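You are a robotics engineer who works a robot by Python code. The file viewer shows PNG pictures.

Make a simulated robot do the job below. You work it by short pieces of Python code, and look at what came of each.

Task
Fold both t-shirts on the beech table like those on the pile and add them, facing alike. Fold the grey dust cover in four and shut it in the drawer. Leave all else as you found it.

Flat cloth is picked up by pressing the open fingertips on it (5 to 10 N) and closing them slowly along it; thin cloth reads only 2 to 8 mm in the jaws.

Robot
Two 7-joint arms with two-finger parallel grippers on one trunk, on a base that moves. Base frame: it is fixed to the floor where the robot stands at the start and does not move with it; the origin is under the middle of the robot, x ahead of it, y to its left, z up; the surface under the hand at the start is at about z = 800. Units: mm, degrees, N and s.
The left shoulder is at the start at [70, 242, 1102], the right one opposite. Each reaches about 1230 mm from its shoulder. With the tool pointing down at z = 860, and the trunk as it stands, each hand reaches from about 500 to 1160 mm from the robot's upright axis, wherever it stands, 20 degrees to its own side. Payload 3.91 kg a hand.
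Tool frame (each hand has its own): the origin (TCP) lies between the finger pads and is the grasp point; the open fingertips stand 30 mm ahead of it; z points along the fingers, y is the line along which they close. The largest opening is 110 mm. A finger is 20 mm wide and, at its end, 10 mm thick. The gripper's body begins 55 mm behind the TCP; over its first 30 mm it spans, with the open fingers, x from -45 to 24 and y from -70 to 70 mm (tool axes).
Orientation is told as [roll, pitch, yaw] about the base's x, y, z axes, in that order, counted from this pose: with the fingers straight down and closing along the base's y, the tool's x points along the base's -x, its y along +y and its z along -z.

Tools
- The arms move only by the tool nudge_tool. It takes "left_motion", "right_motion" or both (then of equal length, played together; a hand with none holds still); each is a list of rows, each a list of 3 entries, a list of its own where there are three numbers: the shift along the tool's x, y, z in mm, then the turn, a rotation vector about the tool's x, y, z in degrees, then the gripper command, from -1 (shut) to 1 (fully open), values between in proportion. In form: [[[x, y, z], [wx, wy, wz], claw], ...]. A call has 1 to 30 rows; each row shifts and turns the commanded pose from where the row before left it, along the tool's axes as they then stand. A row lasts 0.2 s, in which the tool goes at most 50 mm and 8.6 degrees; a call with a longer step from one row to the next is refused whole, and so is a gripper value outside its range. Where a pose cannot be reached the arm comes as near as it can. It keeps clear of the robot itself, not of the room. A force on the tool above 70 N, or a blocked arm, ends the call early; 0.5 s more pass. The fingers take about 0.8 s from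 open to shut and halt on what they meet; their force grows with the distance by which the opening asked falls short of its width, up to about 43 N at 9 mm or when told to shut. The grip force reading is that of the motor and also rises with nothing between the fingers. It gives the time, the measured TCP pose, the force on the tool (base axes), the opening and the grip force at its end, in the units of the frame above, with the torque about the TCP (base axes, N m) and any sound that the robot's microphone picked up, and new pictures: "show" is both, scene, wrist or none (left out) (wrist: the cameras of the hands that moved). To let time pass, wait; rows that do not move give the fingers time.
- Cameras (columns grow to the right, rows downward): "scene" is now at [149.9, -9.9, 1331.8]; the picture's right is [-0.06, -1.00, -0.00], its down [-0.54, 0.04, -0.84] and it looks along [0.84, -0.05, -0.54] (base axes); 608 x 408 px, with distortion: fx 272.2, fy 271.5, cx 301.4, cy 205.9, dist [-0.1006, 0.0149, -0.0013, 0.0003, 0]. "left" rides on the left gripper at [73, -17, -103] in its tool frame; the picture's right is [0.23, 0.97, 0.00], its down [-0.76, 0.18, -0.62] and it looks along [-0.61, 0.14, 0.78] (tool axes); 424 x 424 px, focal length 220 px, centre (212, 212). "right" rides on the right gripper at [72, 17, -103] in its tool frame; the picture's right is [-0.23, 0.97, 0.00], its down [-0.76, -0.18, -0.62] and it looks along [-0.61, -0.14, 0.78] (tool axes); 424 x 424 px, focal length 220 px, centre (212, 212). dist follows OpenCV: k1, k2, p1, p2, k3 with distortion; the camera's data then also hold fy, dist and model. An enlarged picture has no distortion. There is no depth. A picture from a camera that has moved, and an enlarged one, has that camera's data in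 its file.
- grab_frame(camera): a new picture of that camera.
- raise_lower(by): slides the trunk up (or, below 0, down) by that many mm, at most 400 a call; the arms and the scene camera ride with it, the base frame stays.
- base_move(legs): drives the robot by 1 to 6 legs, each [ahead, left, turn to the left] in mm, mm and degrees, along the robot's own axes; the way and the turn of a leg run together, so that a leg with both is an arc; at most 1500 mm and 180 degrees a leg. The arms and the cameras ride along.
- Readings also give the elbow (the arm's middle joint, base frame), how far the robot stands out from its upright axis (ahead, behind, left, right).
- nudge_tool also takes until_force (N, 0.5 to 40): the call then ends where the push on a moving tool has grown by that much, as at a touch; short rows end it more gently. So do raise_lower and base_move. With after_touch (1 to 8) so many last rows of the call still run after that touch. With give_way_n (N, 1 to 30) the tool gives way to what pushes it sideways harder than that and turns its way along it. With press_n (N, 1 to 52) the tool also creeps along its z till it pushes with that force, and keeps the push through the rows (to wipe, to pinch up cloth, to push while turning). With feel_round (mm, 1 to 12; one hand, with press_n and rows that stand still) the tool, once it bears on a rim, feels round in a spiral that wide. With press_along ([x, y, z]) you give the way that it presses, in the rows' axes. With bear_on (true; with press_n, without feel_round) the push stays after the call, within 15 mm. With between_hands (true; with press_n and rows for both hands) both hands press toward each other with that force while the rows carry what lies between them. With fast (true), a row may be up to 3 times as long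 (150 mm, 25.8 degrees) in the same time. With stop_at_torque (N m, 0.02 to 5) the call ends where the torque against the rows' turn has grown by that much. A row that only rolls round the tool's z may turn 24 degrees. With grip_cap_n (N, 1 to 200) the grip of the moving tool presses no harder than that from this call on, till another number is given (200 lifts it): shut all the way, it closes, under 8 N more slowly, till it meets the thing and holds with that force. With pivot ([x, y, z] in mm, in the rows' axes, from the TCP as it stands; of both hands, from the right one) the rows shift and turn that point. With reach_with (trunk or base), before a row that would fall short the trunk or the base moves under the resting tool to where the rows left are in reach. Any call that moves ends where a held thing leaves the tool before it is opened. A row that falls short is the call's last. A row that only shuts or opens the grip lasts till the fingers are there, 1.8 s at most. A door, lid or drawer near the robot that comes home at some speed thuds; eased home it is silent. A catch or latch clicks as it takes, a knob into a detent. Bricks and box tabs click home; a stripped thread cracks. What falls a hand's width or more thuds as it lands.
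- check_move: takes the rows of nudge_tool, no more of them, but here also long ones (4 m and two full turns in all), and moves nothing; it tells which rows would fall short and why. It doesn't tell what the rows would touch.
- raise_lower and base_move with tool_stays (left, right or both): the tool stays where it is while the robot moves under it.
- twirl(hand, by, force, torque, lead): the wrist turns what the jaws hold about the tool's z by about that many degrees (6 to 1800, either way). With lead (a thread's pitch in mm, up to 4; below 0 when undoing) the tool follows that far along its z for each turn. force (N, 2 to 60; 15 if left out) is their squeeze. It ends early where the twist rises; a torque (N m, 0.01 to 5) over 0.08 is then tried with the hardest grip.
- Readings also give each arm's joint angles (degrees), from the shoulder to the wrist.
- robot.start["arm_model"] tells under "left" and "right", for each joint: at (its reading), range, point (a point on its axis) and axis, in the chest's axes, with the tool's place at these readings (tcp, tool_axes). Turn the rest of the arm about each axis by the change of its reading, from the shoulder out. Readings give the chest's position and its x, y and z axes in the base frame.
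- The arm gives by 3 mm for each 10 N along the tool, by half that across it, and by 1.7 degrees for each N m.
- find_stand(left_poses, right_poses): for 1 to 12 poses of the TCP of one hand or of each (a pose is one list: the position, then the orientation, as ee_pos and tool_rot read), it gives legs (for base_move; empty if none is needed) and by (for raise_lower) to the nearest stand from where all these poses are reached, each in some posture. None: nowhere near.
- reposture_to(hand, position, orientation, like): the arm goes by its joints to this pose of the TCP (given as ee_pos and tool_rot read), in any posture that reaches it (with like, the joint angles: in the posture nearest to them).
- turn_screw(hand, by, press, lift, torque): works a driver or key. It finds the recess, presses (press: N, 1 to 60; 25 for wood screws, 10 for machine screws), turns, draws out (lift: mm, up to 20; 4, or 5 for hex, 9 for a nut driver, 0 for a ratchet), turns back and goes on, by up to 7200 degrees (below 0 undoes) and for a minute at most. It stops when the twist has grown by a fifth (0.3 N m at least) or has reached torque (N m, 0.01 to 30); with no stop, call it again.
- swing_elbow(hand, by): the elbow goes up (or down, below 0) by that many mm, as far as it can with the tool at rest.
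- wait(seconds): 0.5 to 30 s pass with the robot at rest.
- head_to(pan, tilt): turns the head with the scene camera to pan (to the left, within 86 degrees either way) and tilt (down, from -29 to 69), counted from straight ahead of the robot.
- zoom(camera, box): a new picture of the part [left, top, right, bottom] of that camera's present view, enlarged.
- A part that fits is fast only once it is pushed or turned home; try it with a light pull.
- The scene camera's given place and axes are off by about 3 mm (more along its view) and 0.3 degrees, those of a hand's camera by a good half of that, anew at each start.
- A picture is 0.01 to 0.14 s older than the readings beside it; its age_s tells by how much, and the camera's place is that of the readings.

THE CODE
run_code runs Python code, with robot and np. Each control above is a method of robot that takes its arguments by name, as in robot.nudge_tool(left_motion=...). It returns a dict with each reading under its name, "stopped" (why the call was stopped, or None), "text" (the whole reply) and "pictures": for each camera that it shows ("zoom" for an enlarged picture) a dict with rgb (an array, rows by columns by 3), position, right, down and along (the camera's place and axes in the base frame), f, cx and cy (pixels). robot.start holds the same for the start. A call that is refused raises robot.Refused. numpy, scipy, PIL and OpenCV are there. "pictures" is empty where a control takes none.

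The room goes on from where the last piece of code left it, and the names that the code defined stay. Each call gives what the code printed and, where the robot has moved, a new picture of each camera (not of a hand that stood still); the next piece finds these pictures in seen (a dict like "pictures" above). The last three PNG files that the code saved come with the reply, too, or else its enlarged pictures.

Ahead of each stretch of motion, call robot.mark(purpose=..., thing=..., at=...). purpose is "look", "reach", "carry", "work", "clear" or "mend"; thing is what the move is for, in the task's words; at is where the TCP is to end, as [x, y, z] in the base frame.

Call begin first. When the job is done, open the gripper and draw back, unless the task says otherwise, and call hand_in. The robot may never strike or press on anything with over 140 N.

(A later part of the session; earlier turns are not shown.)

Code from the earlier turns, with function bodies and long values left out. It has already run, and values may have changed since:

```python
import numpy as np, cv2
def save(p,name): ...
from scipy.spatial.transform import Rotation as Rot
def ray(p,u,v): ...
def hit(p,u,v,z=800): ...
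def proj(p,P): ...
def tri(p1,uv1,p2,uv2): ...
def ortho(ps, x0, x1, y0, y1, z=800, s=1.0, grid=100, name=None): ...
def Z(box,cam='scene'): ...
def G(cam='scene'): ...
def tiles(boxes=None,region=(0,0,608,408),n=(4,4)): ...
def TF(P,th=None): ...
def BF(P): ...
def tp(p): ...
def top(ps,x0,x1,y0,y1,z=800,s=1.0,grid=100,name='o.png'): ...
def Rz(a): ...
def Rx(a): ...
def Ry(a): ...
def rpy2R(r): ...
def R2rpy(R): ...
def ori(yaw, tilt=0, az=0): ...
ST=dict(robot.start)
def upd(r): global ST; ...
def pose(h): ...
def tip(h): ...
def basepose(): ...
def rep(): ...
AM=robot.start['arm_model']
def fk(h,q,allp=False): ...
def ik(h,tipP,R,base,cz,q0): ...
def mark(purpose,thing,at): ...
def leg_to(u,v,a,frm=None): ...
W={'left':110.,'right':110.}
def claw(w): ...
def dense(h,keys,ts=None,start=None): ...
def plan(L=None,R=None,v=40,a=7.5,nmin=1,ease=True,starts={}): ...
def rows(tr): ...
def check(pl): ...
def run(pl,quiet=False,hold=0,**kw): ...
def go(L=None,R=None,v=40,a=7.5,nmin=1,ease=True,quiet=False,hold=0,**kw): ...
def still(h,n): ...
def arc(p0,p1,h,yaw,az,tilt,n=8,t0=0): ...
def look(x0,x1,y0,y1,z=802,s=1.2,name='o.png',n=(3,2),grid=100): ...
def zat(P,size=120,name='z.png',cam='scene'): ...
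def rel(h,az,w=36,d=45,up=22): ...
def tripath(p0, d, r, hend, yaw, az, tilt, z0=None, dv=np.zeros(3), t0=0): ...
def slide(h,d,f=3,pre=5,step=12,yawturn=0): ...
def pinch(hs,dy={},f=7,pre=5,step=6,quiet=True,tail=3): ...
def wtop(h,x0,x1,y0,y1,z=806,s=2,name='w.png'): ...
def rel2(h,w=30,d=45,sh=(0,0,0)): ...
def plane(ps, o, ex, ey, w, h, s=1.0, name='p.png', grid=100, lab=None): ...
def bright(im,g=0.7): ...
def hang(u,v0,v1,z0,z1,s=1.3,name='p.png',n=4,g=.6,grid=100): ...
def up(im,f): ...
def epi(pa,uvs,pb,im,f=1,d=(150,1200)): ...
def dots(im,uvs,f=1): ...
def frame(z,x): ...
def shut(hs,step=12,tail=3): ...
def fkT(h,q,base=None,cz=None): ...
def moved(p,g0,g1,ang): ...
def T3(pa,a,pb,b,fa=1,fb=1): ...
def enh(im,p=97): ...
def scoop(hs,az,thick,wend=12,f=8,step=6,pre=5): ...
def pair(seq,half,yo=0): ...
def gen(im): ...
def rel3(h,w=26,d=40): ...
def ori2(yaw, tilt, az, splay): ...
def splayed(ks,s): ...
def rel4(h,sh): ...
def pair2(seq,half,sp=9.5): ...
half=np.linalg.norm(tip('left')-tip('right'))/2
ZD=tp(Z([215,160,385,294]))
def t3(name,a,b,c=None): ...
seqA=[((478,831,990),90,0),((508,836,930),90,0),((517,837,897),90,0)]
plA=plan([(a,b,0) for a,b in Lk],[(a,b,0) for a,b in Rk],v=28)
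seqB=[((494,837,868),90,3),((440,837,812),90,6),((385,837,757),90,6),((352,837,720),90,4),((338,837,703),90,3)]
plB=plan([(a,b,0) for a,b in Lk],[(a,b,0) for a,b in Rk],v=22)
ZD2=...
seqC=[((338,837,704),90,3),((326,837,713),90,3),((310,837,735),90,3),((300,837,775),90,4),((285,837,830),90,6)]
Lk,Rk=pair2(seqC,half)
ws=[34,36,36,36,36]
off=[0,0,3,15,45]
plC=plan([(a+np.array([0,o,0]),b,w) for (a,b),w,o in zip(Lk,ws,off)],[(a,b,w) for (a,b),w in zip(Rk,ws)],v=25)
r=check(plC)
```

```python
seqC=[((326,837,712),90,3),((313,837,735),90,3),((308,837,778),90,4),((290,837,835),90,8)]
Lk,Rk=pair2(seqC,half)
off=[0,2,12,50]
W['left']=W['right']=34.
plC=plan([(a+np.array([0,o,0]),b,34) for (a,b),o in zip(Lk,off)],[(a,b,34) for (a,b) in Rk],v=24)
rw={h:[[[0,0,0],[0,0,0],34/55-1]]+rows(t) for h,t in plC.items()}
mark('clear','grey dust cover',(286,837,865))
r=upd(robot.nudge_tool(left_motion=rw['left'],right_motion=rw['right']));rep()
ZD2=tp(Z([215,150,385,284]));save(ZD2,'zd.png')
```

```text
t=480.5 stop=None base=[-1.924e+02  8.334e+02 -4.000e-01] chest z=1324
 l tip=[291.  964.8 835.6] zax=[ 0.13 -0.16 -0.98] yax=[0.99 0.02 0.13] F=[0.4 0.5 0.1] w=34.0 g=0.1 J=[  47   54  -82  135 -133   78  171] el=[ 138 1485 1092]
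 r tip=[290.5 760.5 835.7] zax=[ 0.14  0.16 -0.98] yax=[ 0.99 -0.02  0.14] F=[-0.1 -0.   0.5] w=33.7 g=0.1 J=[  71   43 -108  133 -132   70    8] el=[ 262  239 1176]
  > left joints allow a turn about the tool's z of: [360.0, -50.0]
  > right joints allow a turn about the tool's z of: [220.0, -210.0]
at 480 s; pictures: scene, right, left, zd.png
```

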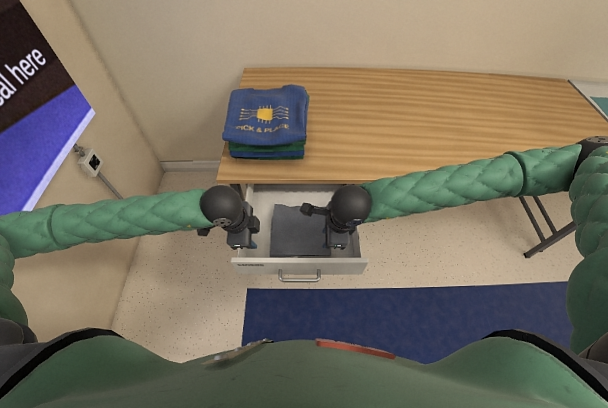

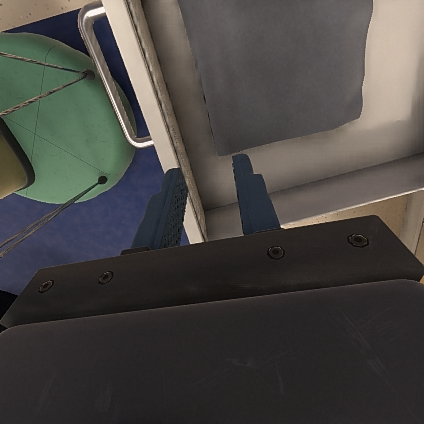

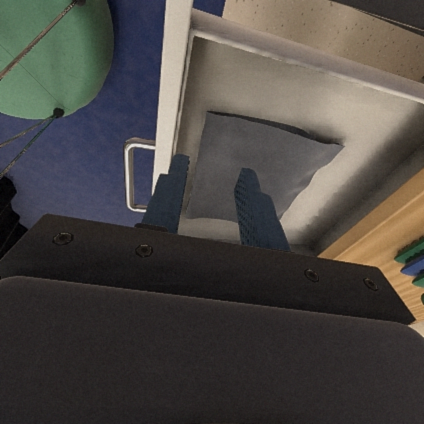

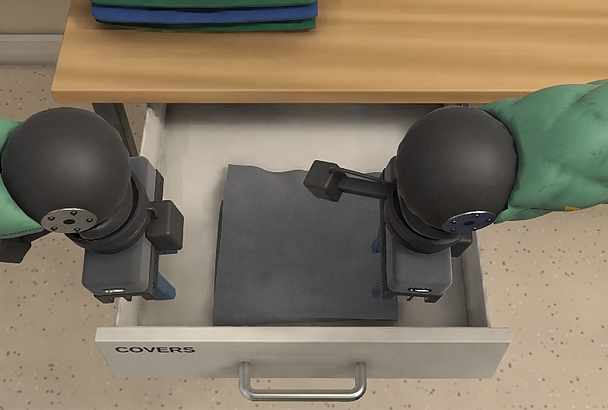

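```python
WL7=tp(G('left'));WR7=tp(G('right'))
ortho([WL7],180,580,620,1060,682,1.2,50,'a.png')
ortho([WR7],180,580,620,1060,682,1.2,50,'b.png')
print('handle',tri(WL7,(128,144),WR7,(84,12)),tri(WL7,(132,207),WR7,(131,141)))
print('handle root',tri(WL7,(140,209),WR7,(152,142)))
qR=np.array(ST['right_joint angles'])
for cz in [1324]:
  for t in [0,10,20,30,40]:
    for sp in [-9.5,0,10]:
        R=Rot.from_rotvec(np.array([-1,0,0])*np.radians(sp)).as_matrix()@ori(270,t,0)
        qq,e,el=ik('right',(190,837,705),R,basepose(),cz,qR)
        print(cz,t,sp,np.round(R[:,2],2),'e=%.0f'%e,np.round(qq).astype(int),np.round(el))
for t in [45,55,65]:
    qq,e,el=ik('right',(510,837,712),ori(270,t,0),basepose(),1324,qR);print(t,'e=%.0f'%e,np.round(qq).astype(int),np.round(el))
```

```text
handle (array([217.70486914, 898.46449961, 712.57519462]), np.float64(0.180391062385295)) (array([216.1403248 , 785.02681196, 713.20886063]), np.float64(8.329222384114743))
handle root (array([232.07099174, 776.3331801 , 706.5643276 ]), np.float64(1.1743648967831344))
1324 0 -9.5 [ 0.    0.17 -0.99] e=0 [  57   33 -112  125 -138   67   13] [ 270.  327. 1063.]
1324 0 0 [ 0.  0. -1.] e=0 [  59   28 -113  123 -134   77   16] [ 295.  368. 1064.]
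1324 0 10 [ 0.   -0.17 -0.98] e=0 [  60   23 -114  120 -129   86   18] [ 317.  412. 1064.]
1324 10 -9.5 [ 0.17  0.16 -0.97] e=0 [  55   33 -113  127 -152   73   20] [ 258.  329. 1045.]
1324 10 0 [ 0.17  0.   -0.98] e=0 [  57   27 -115  125 -147   82   21] [ 288.  372. 1049.]
1324 10 10 [ 0.17 -0.17 -0.97] e=0 [  59   22 -116  123 -141   91   22] [ 312.  420. 1052.]
1324 20 -9.5 [ 0.34  0.16 -0.93] e=2 [  79   11 -144  128 -161   68   59] [ 399.  512. 1200.]
1324 20 0 [ 0.34  0.   -0.94] e=0 [  55   26 -117  127 -159   88   25] [ 279.  379. 1031.]
1324 20 10 [ 0.34 -0.16 -0.93] e=0 [  57   21 -119  124 -152   96   25] [ 305.  428. 1036.]
1324 30 -9.5 [ 0.5   0.14 -0.85] e=25 [  77    6 -144  128 -161   80   63] [ 399.  551. 1183.]
1324 30 0 [ 0.5   0.   -0.87] e=0 [  71   11 -138  127 -161   88   50] [ 376.  508. 1130.]
1324 30 10 [ 0.5  -0.15 -0.85] e=0 [  59   18 -125  124 -161  100   31] [ 318.  455. 1041.]
1324 40 -9.5 [ 0.64  0.13 -0.76] e=46 [  75    2 -144  127 -161   92   66] [ 394.  588. 1160.]
1324 40 0 [ 0.64  0.   -0.77] e=15 [  73    3 -144  126 -161   96   59] [ 388.  585. 1141.]
1324 40 10 [ 0.64 -0.13 -0.75] e=0 [  67    7 -139  124 -161  103   47] [ 367.  552. 1096.]
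45 e=0 [  85    9 -142  103 -161   66   47] [ 411.  526. 1255.]
55 e=30 [  85    5 -144  102 -161   75   51] [ 414.  564. 1249.]
65 e=60 [  83    2 -144  100 -161   84   53] [ 412.  590. 1231.]
at 480 s; pictures: a.png, b.png
```

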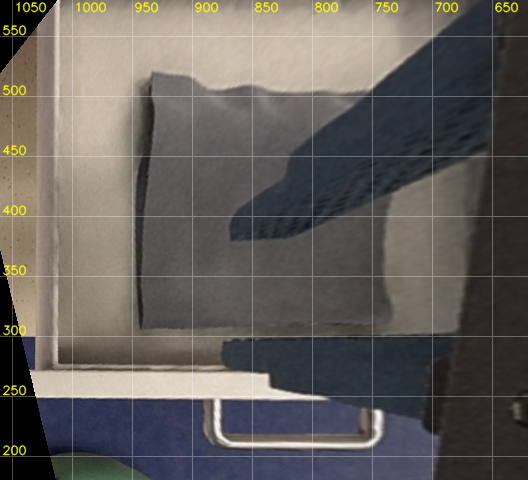

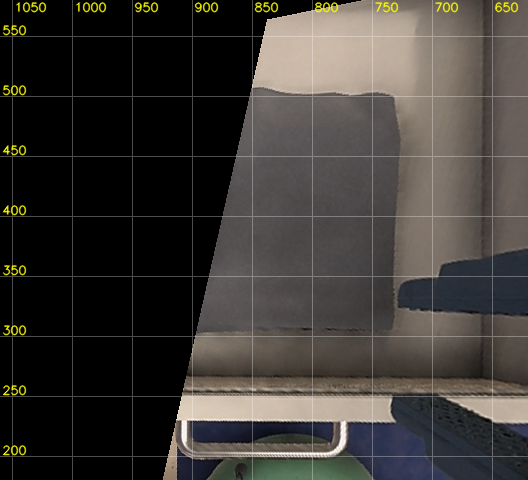

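```python
def Rp(t,sp): return Rot.from_rotvec(np.array([-1,0,0])*np.radians(sp)).as_matrix()@ori(270,t,0)
def pushpose(ub,t,sp=0,vv=832,zb=713):
    R=Rp(t,sp);n=R[:,1]*np.sign(R[0,1])
    return (np.array([ub,vv,zb])+10*R[:,2]-16*n,R,0)
qL=np.array(ST['left_joint angles'])
for P,yaw in [((420,1130,1000),240),((400,1120,980),235),((450,1150,1020),225)]:
    qq,e,el=ik('left',P,ori(yaw),basepose(),1324,qL);print(P,yaw,'e=%.0f'%e,np.round(qq).astype(int),np.round(el))
q=qR.copy()
for ub,t,sp in [(205,10,0),(300,18,2),(400,28,4),(484,36,5),(545,36,5)]:
    k=pushpose(ub,t,sp);q,e,el=ik('right',k[0],k[1],basepose(),1324,q);print(ub,t,np.round(k[0]),'e=%.0f'%e,np.round(q).astype(int),np.round(el))
k0=pushpose(200,10,0)
Rk=[((240,782,826),Rp(8,-6),12),((196,812,790),Rp(8,-3),0),((180,828,735),Rp(10,0),0),k0]
Lk=[((325,1020,885),ori2(260,6,300,0),55),((375,1085,945),ori(245,3,300),85),((410,1120,985),ori(237),110),((420,1130,1000),ori(235),110)]
plD=plan(Lk,Rk,v=30)
print(np.round(plD['right'][0]).astype(int).tolist())
r=check(plD)
```

```text
(420, 1130, 1000) 240 e=0 [  63   63  -72  125 -103   92  120] [ 137. 1543. 1211.]
(400, 1120, 980) 235 e=0 [  62   63  -74  127 -105   90  117] [ 134. 1544. 1206.]
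(450, 1150, 1020) 225 e=0 [  65   63  -71  121 -101   93  101] [ 141. 1543. 1220.]
205 10 [191. 832. 700.] e=0 [  57   28 -115  125 -147   81   21] [ 285.  367. 1048.]
300 18 [288. 831. 699.] e=0 [  61   27 -114  119 -150   80   17] [ 305.  374. 1074.]
400 28 [391. 831. 697.] e=0 [  64   25 -114  111 -155   78   15] [ 322.  388. 1093.]
484 36 [477. 830. 696.] e=0 [  65   24 -115  104 -160   75   14] [ 334.  402. 1104.]
545 36 [538. 830. 696.] e=0 [  67   23 -113   98 -157   70   10] [ 343.  413. 1115.]
[[290, 761, 836], [279, 765, 835], [261, 772, 832], [244, 780, 827], [229, 788, 821], [215, 797, 812], [203, 806, 800], [193, 814, 785], [184, 822, 762], [180, 828, 735], [183, 831, 712], [186, 832, 700]]
rows 11 every row is in reach
at 480 s; pictures: scene
```

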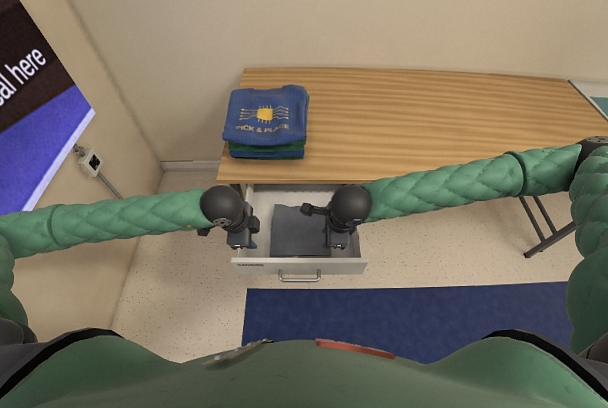

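```python
mark('reach','drawer',k0[0]-30*k0[1][:,2])
r=run(plD)
```

```text
t=483.7 stop=None base=[-1.924e+02  8.335e+02 -4.000e-01] chest z=1324
 l tip=[ 419.7 1128.8 1000.7] zax=[ 0.  0. -1.] yax=[ 0.82 -0.57  0.  ] F=[0.5 0.4 0. ] w=110.0 g=0.0 J=[  67   64  -76  125 -102   90  115] el=[ 131 1541 1230]
 r tip=[186.  832.  700.4] zax=[ 0.17 -0.   -0.99] yax=[ 0.99 -0.    0.17] F=[-0.3 -0.2  0.8] w=0.0 g=33.3 J=[  58   27 -116  126 -147   82   22] el=[ 288  369 1051]
  > left joints allow a turn about the tool's z of: [280.0, -60.0]
  > right joints allow a turn about the tool's z of: [180.0, -220.0]
at 484 s; pictures: scene, right, left
```

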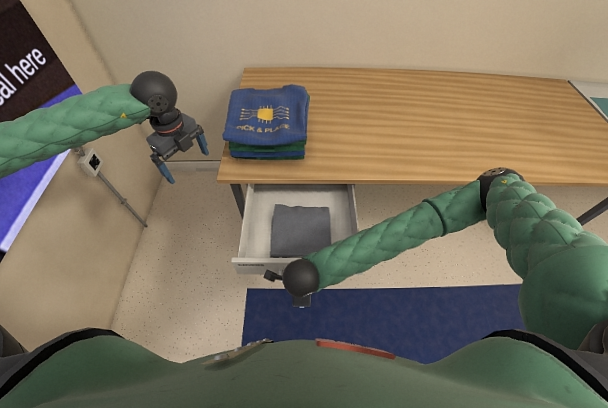

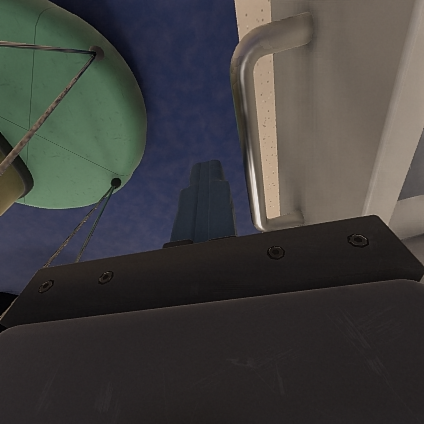

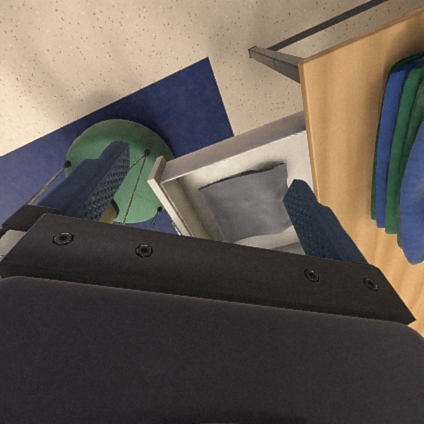

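```python
WR8=tp(G('right'))
print(tri(WR8,(246,47),WR7,(84,12)),tri(WR8,(262,226),WR7,(131,141)))
ZD3=tp(Z([215,150,385,284]));save(ZD3,'zd.png')
k1=pushpose(222,11,0)
Rk=[pushpose(300,18,2),pushpose(400,28,4),pushpose(478,35,5)]
pl1=plan(None,[k1],v=8,ease=False); 
pl2=plan(None,Rk,v=22,starts={'right':k1})
plE={'right':tuple(np.concatenate([a,b[1:]]) for a,b in zip(pl1['right'],pl2['right']))}
print(np.round(plE['right'][0]).astype(int).tolist())
r=check(plE)
if 'every row' in r['text']:
    mark('work','drawer',Rk[-1][0]-30*Rk[-1][1][:,2])
    r=run(plE)
```

```text
(array([216.18856674, 898.427777  , 709.59640687]), np.float64(2.3855320771896515)) (array([211.64527678, 784.39445658, 712.09785741]), np.float64(0.27161907053909623))
[[186, 832, 700], [193, 832, 700], [201, 832, 700], [208, 832, 700], [221, 832, 700], [243, 832, 699], [265, 832, 699], [288, 831, 699], [310, 831, 698], [332, 831, 698], [355, 831, 697], [377, 831, 697], [400, 831, 697], [422, 831, 696], [444, 831, 696], [462, 831, 696], [471, 830, 696]]
rows 16 every row is in reach
t=487.4 stop=None base=[-1.924e+02  8.335e+02 -4.000e-01] chest z=1325
 l tip=[ 420.1 1129.  1000.7] zax=[ 0.  0. -1.] yax=[ 0.82 -0.57  0.  ] F=[0.4 0.4 0.1] w=110.0 g=0.0 J=[  67   64  -76  125 -102   90  115] el=[ 130 1541 1230]
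 r tip=[470.8 830.5 695.2] zax=[ 0.57 -0.07 -0.82] yax=[0.82 0.05 0.57] F=[-1.4  1.5 -2.2] w=0.0 g=33.4 J=[  67   23 -116  105 -159   76   15] el=[ 336  400 1111]
  > right joints allow a turn about the tool's z of: [170.0, -210.0]
at 487 s; pictures: scene, right, zd.png
```

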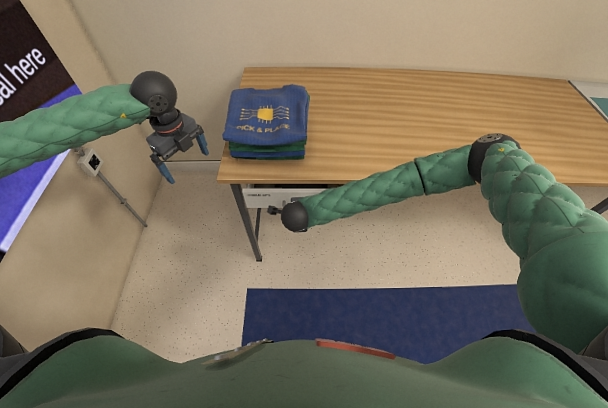

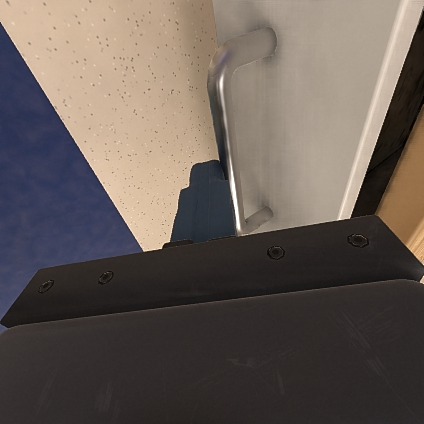

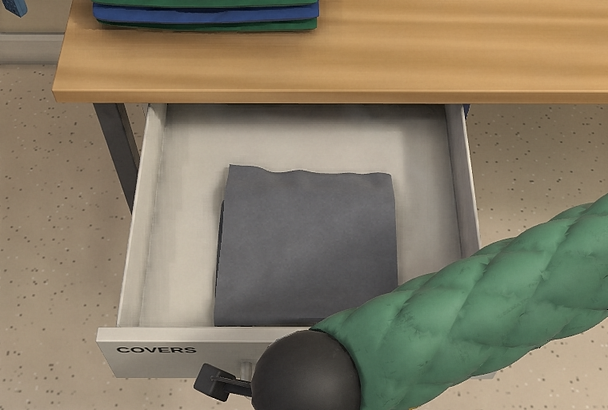

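```python
p0=tip('right');R=pose('right')[1]
mark('work','drawer',p0+np.array([62,0,2])-30*R[:,2])
r=go(None,[(p0+np.array([62,0,2]),R,0)],v=4,ease=False,until_force=9)
ZD4=tp(Z([215,150,385,284]));save(ZD4,'zd.png')
```

```text
t=490.2 stop=stopped in row 12 (right hand): the force on the tool changed by as much as was asked; the commanded pose now lies on the row's line, as far along as the tool got base=[-1.924e+02  8.335e+02 -4.000e-01] chest z=1325
 l tip=[ 420.3 1128.9 1000.5] zax=[-0. -0. -1.] yax=[ 0.82 -0.57  0.  ] F=[0.4 0.3 0.1] w=110.0 g=0.0 J=[  67   64  -76  125 -102   90  115] el=[ 130 1541 1230]
 r tip=[505.5 831.1 695.6] zax=[ 0.57 -0.07 -0.82] yax=[0.82 0.05 0.57] F=[-2.3 -0.2  0. ] w=0.0 g=33.8 J=[  68   23 -114  102 -157   73   13] el=[ 340  405 1116]
  > right joints allow a turn about the tool's z of: [170.0, -210.0]
  > heard: thud
  > stopped in row 12 (right hand): the force on the tool changed by as much as was asked; the commanded pose now lies on the row's line, as far along as the tool got
at 490 s; pictures: scene, right, zd.png
```

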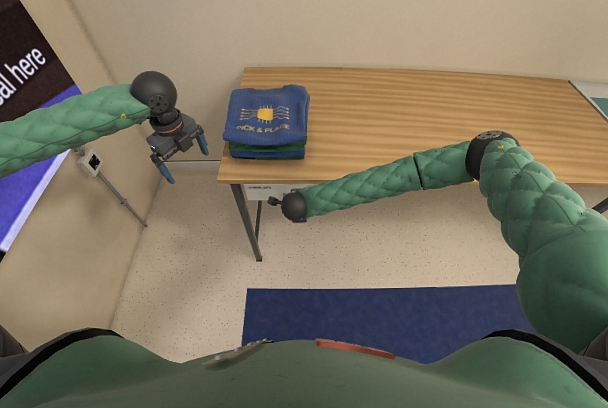

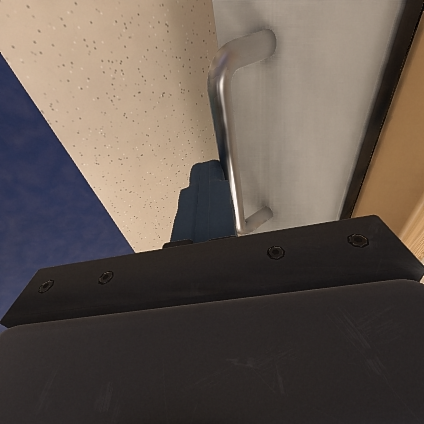

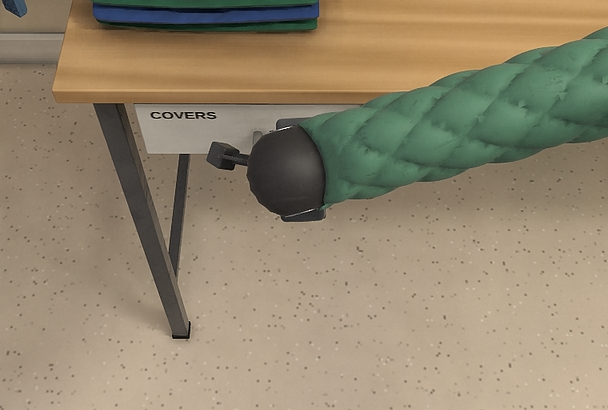

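```python
p0=tip('right');R=pose('right')[1]
Rk=[(p0+np.array([-35,0,4]),Rp(33,4),0),((420,800,750),Rp(24,0),15),((400,720,860),Rp(10,-3),70),((410,620,980),ori(270),110)]
plF=plan(None,Rk,v=36)
r=check(plF)
if 'every row' in r['text']:
    mark('clear','drawer',(410,620,1010))
    r=run(plF)
    ZD5=tp(Z([205,150,375,264]));save(ZD5,'zd.png')
    ZP=tp(Z([195,70,345,171]));save(ZP,'zp.png')
```

```text
rows 13 every row is in reach
t=493.8 stop=None base=[-1.924e+02  8.335e+02 -4.000e-01] chest z=1322
 l tip=[ 420.  1128.3 1001. ] zax=[ 0.  0. -1.] yax=[ 0.82 -0.57  0.  ] F=[0.4 0.6 0.3] w=110.0 g=0.0 J=[  67   64  -76  125 -102   90  115] el=[ 129 1542 1229]
 r tip=[410.2 617.9 980.4] zax=[ 0.01  0.   -1.  ] yax=[1.   0.01 0.01] F=[-0.1 -0.1  0.6] w=109.7 g=0.1 J=[  91   54 -106  126  -99   77  -18] el=[ 215  165 1319]
  > right joints allow a turn about the tool's z of: [190.0, -150.0]
at 494 s; pictures: scene, right, zd.png, zp.png
```

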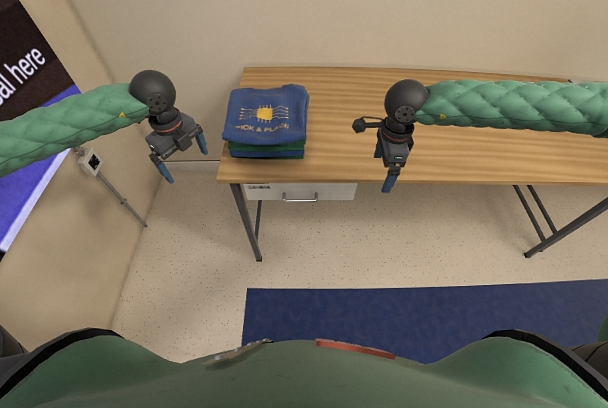

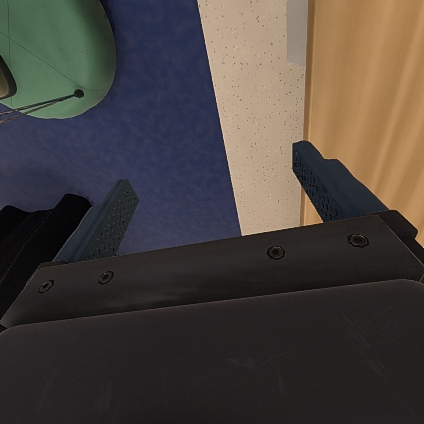

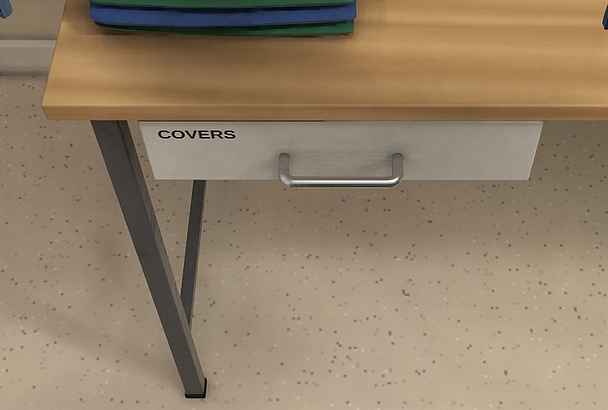

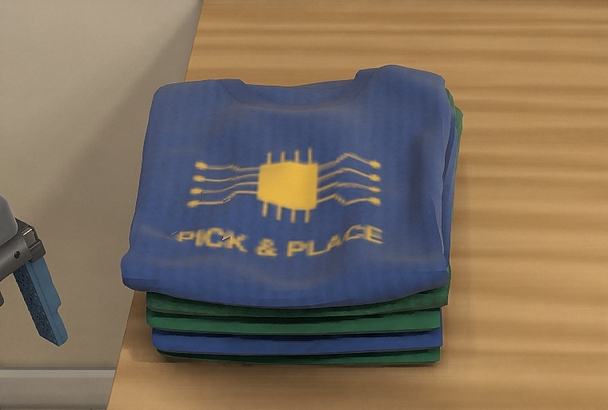

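```python
print('bar now',np.round(hit(ZD5,340,183,712)),'bar when open',np.round(hit(ZD,303,367,712)))
print('front low now',np.round(hit(ZD5,340,180,672)),'open',np.round(hit(ZD,400,348,672)))
top([G(),Z([195,70,345,171])],560,1100,700,1200,z=915,s=1.2,name='a.png',grid=100)
save(Z([300,40,608,247]),'b.png')
```

```text
bar now [517. 833. 712.] bar when open [218. 834. 712.]
front low now [550. 833. 672.] open [251. 729. 672.]
at 494 s; pictures: a.png, b.png
```

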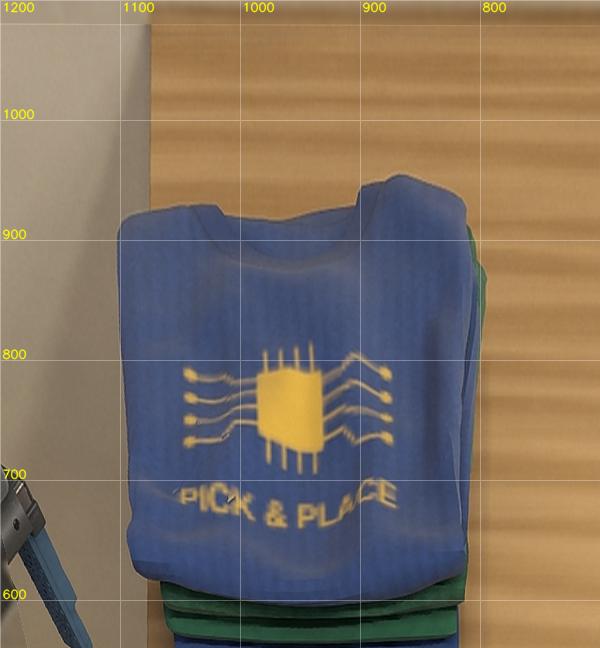

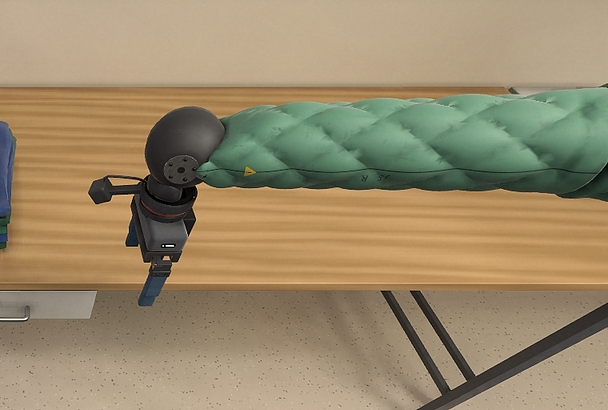

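Request:
hand_in()

```text
Handed in.
```

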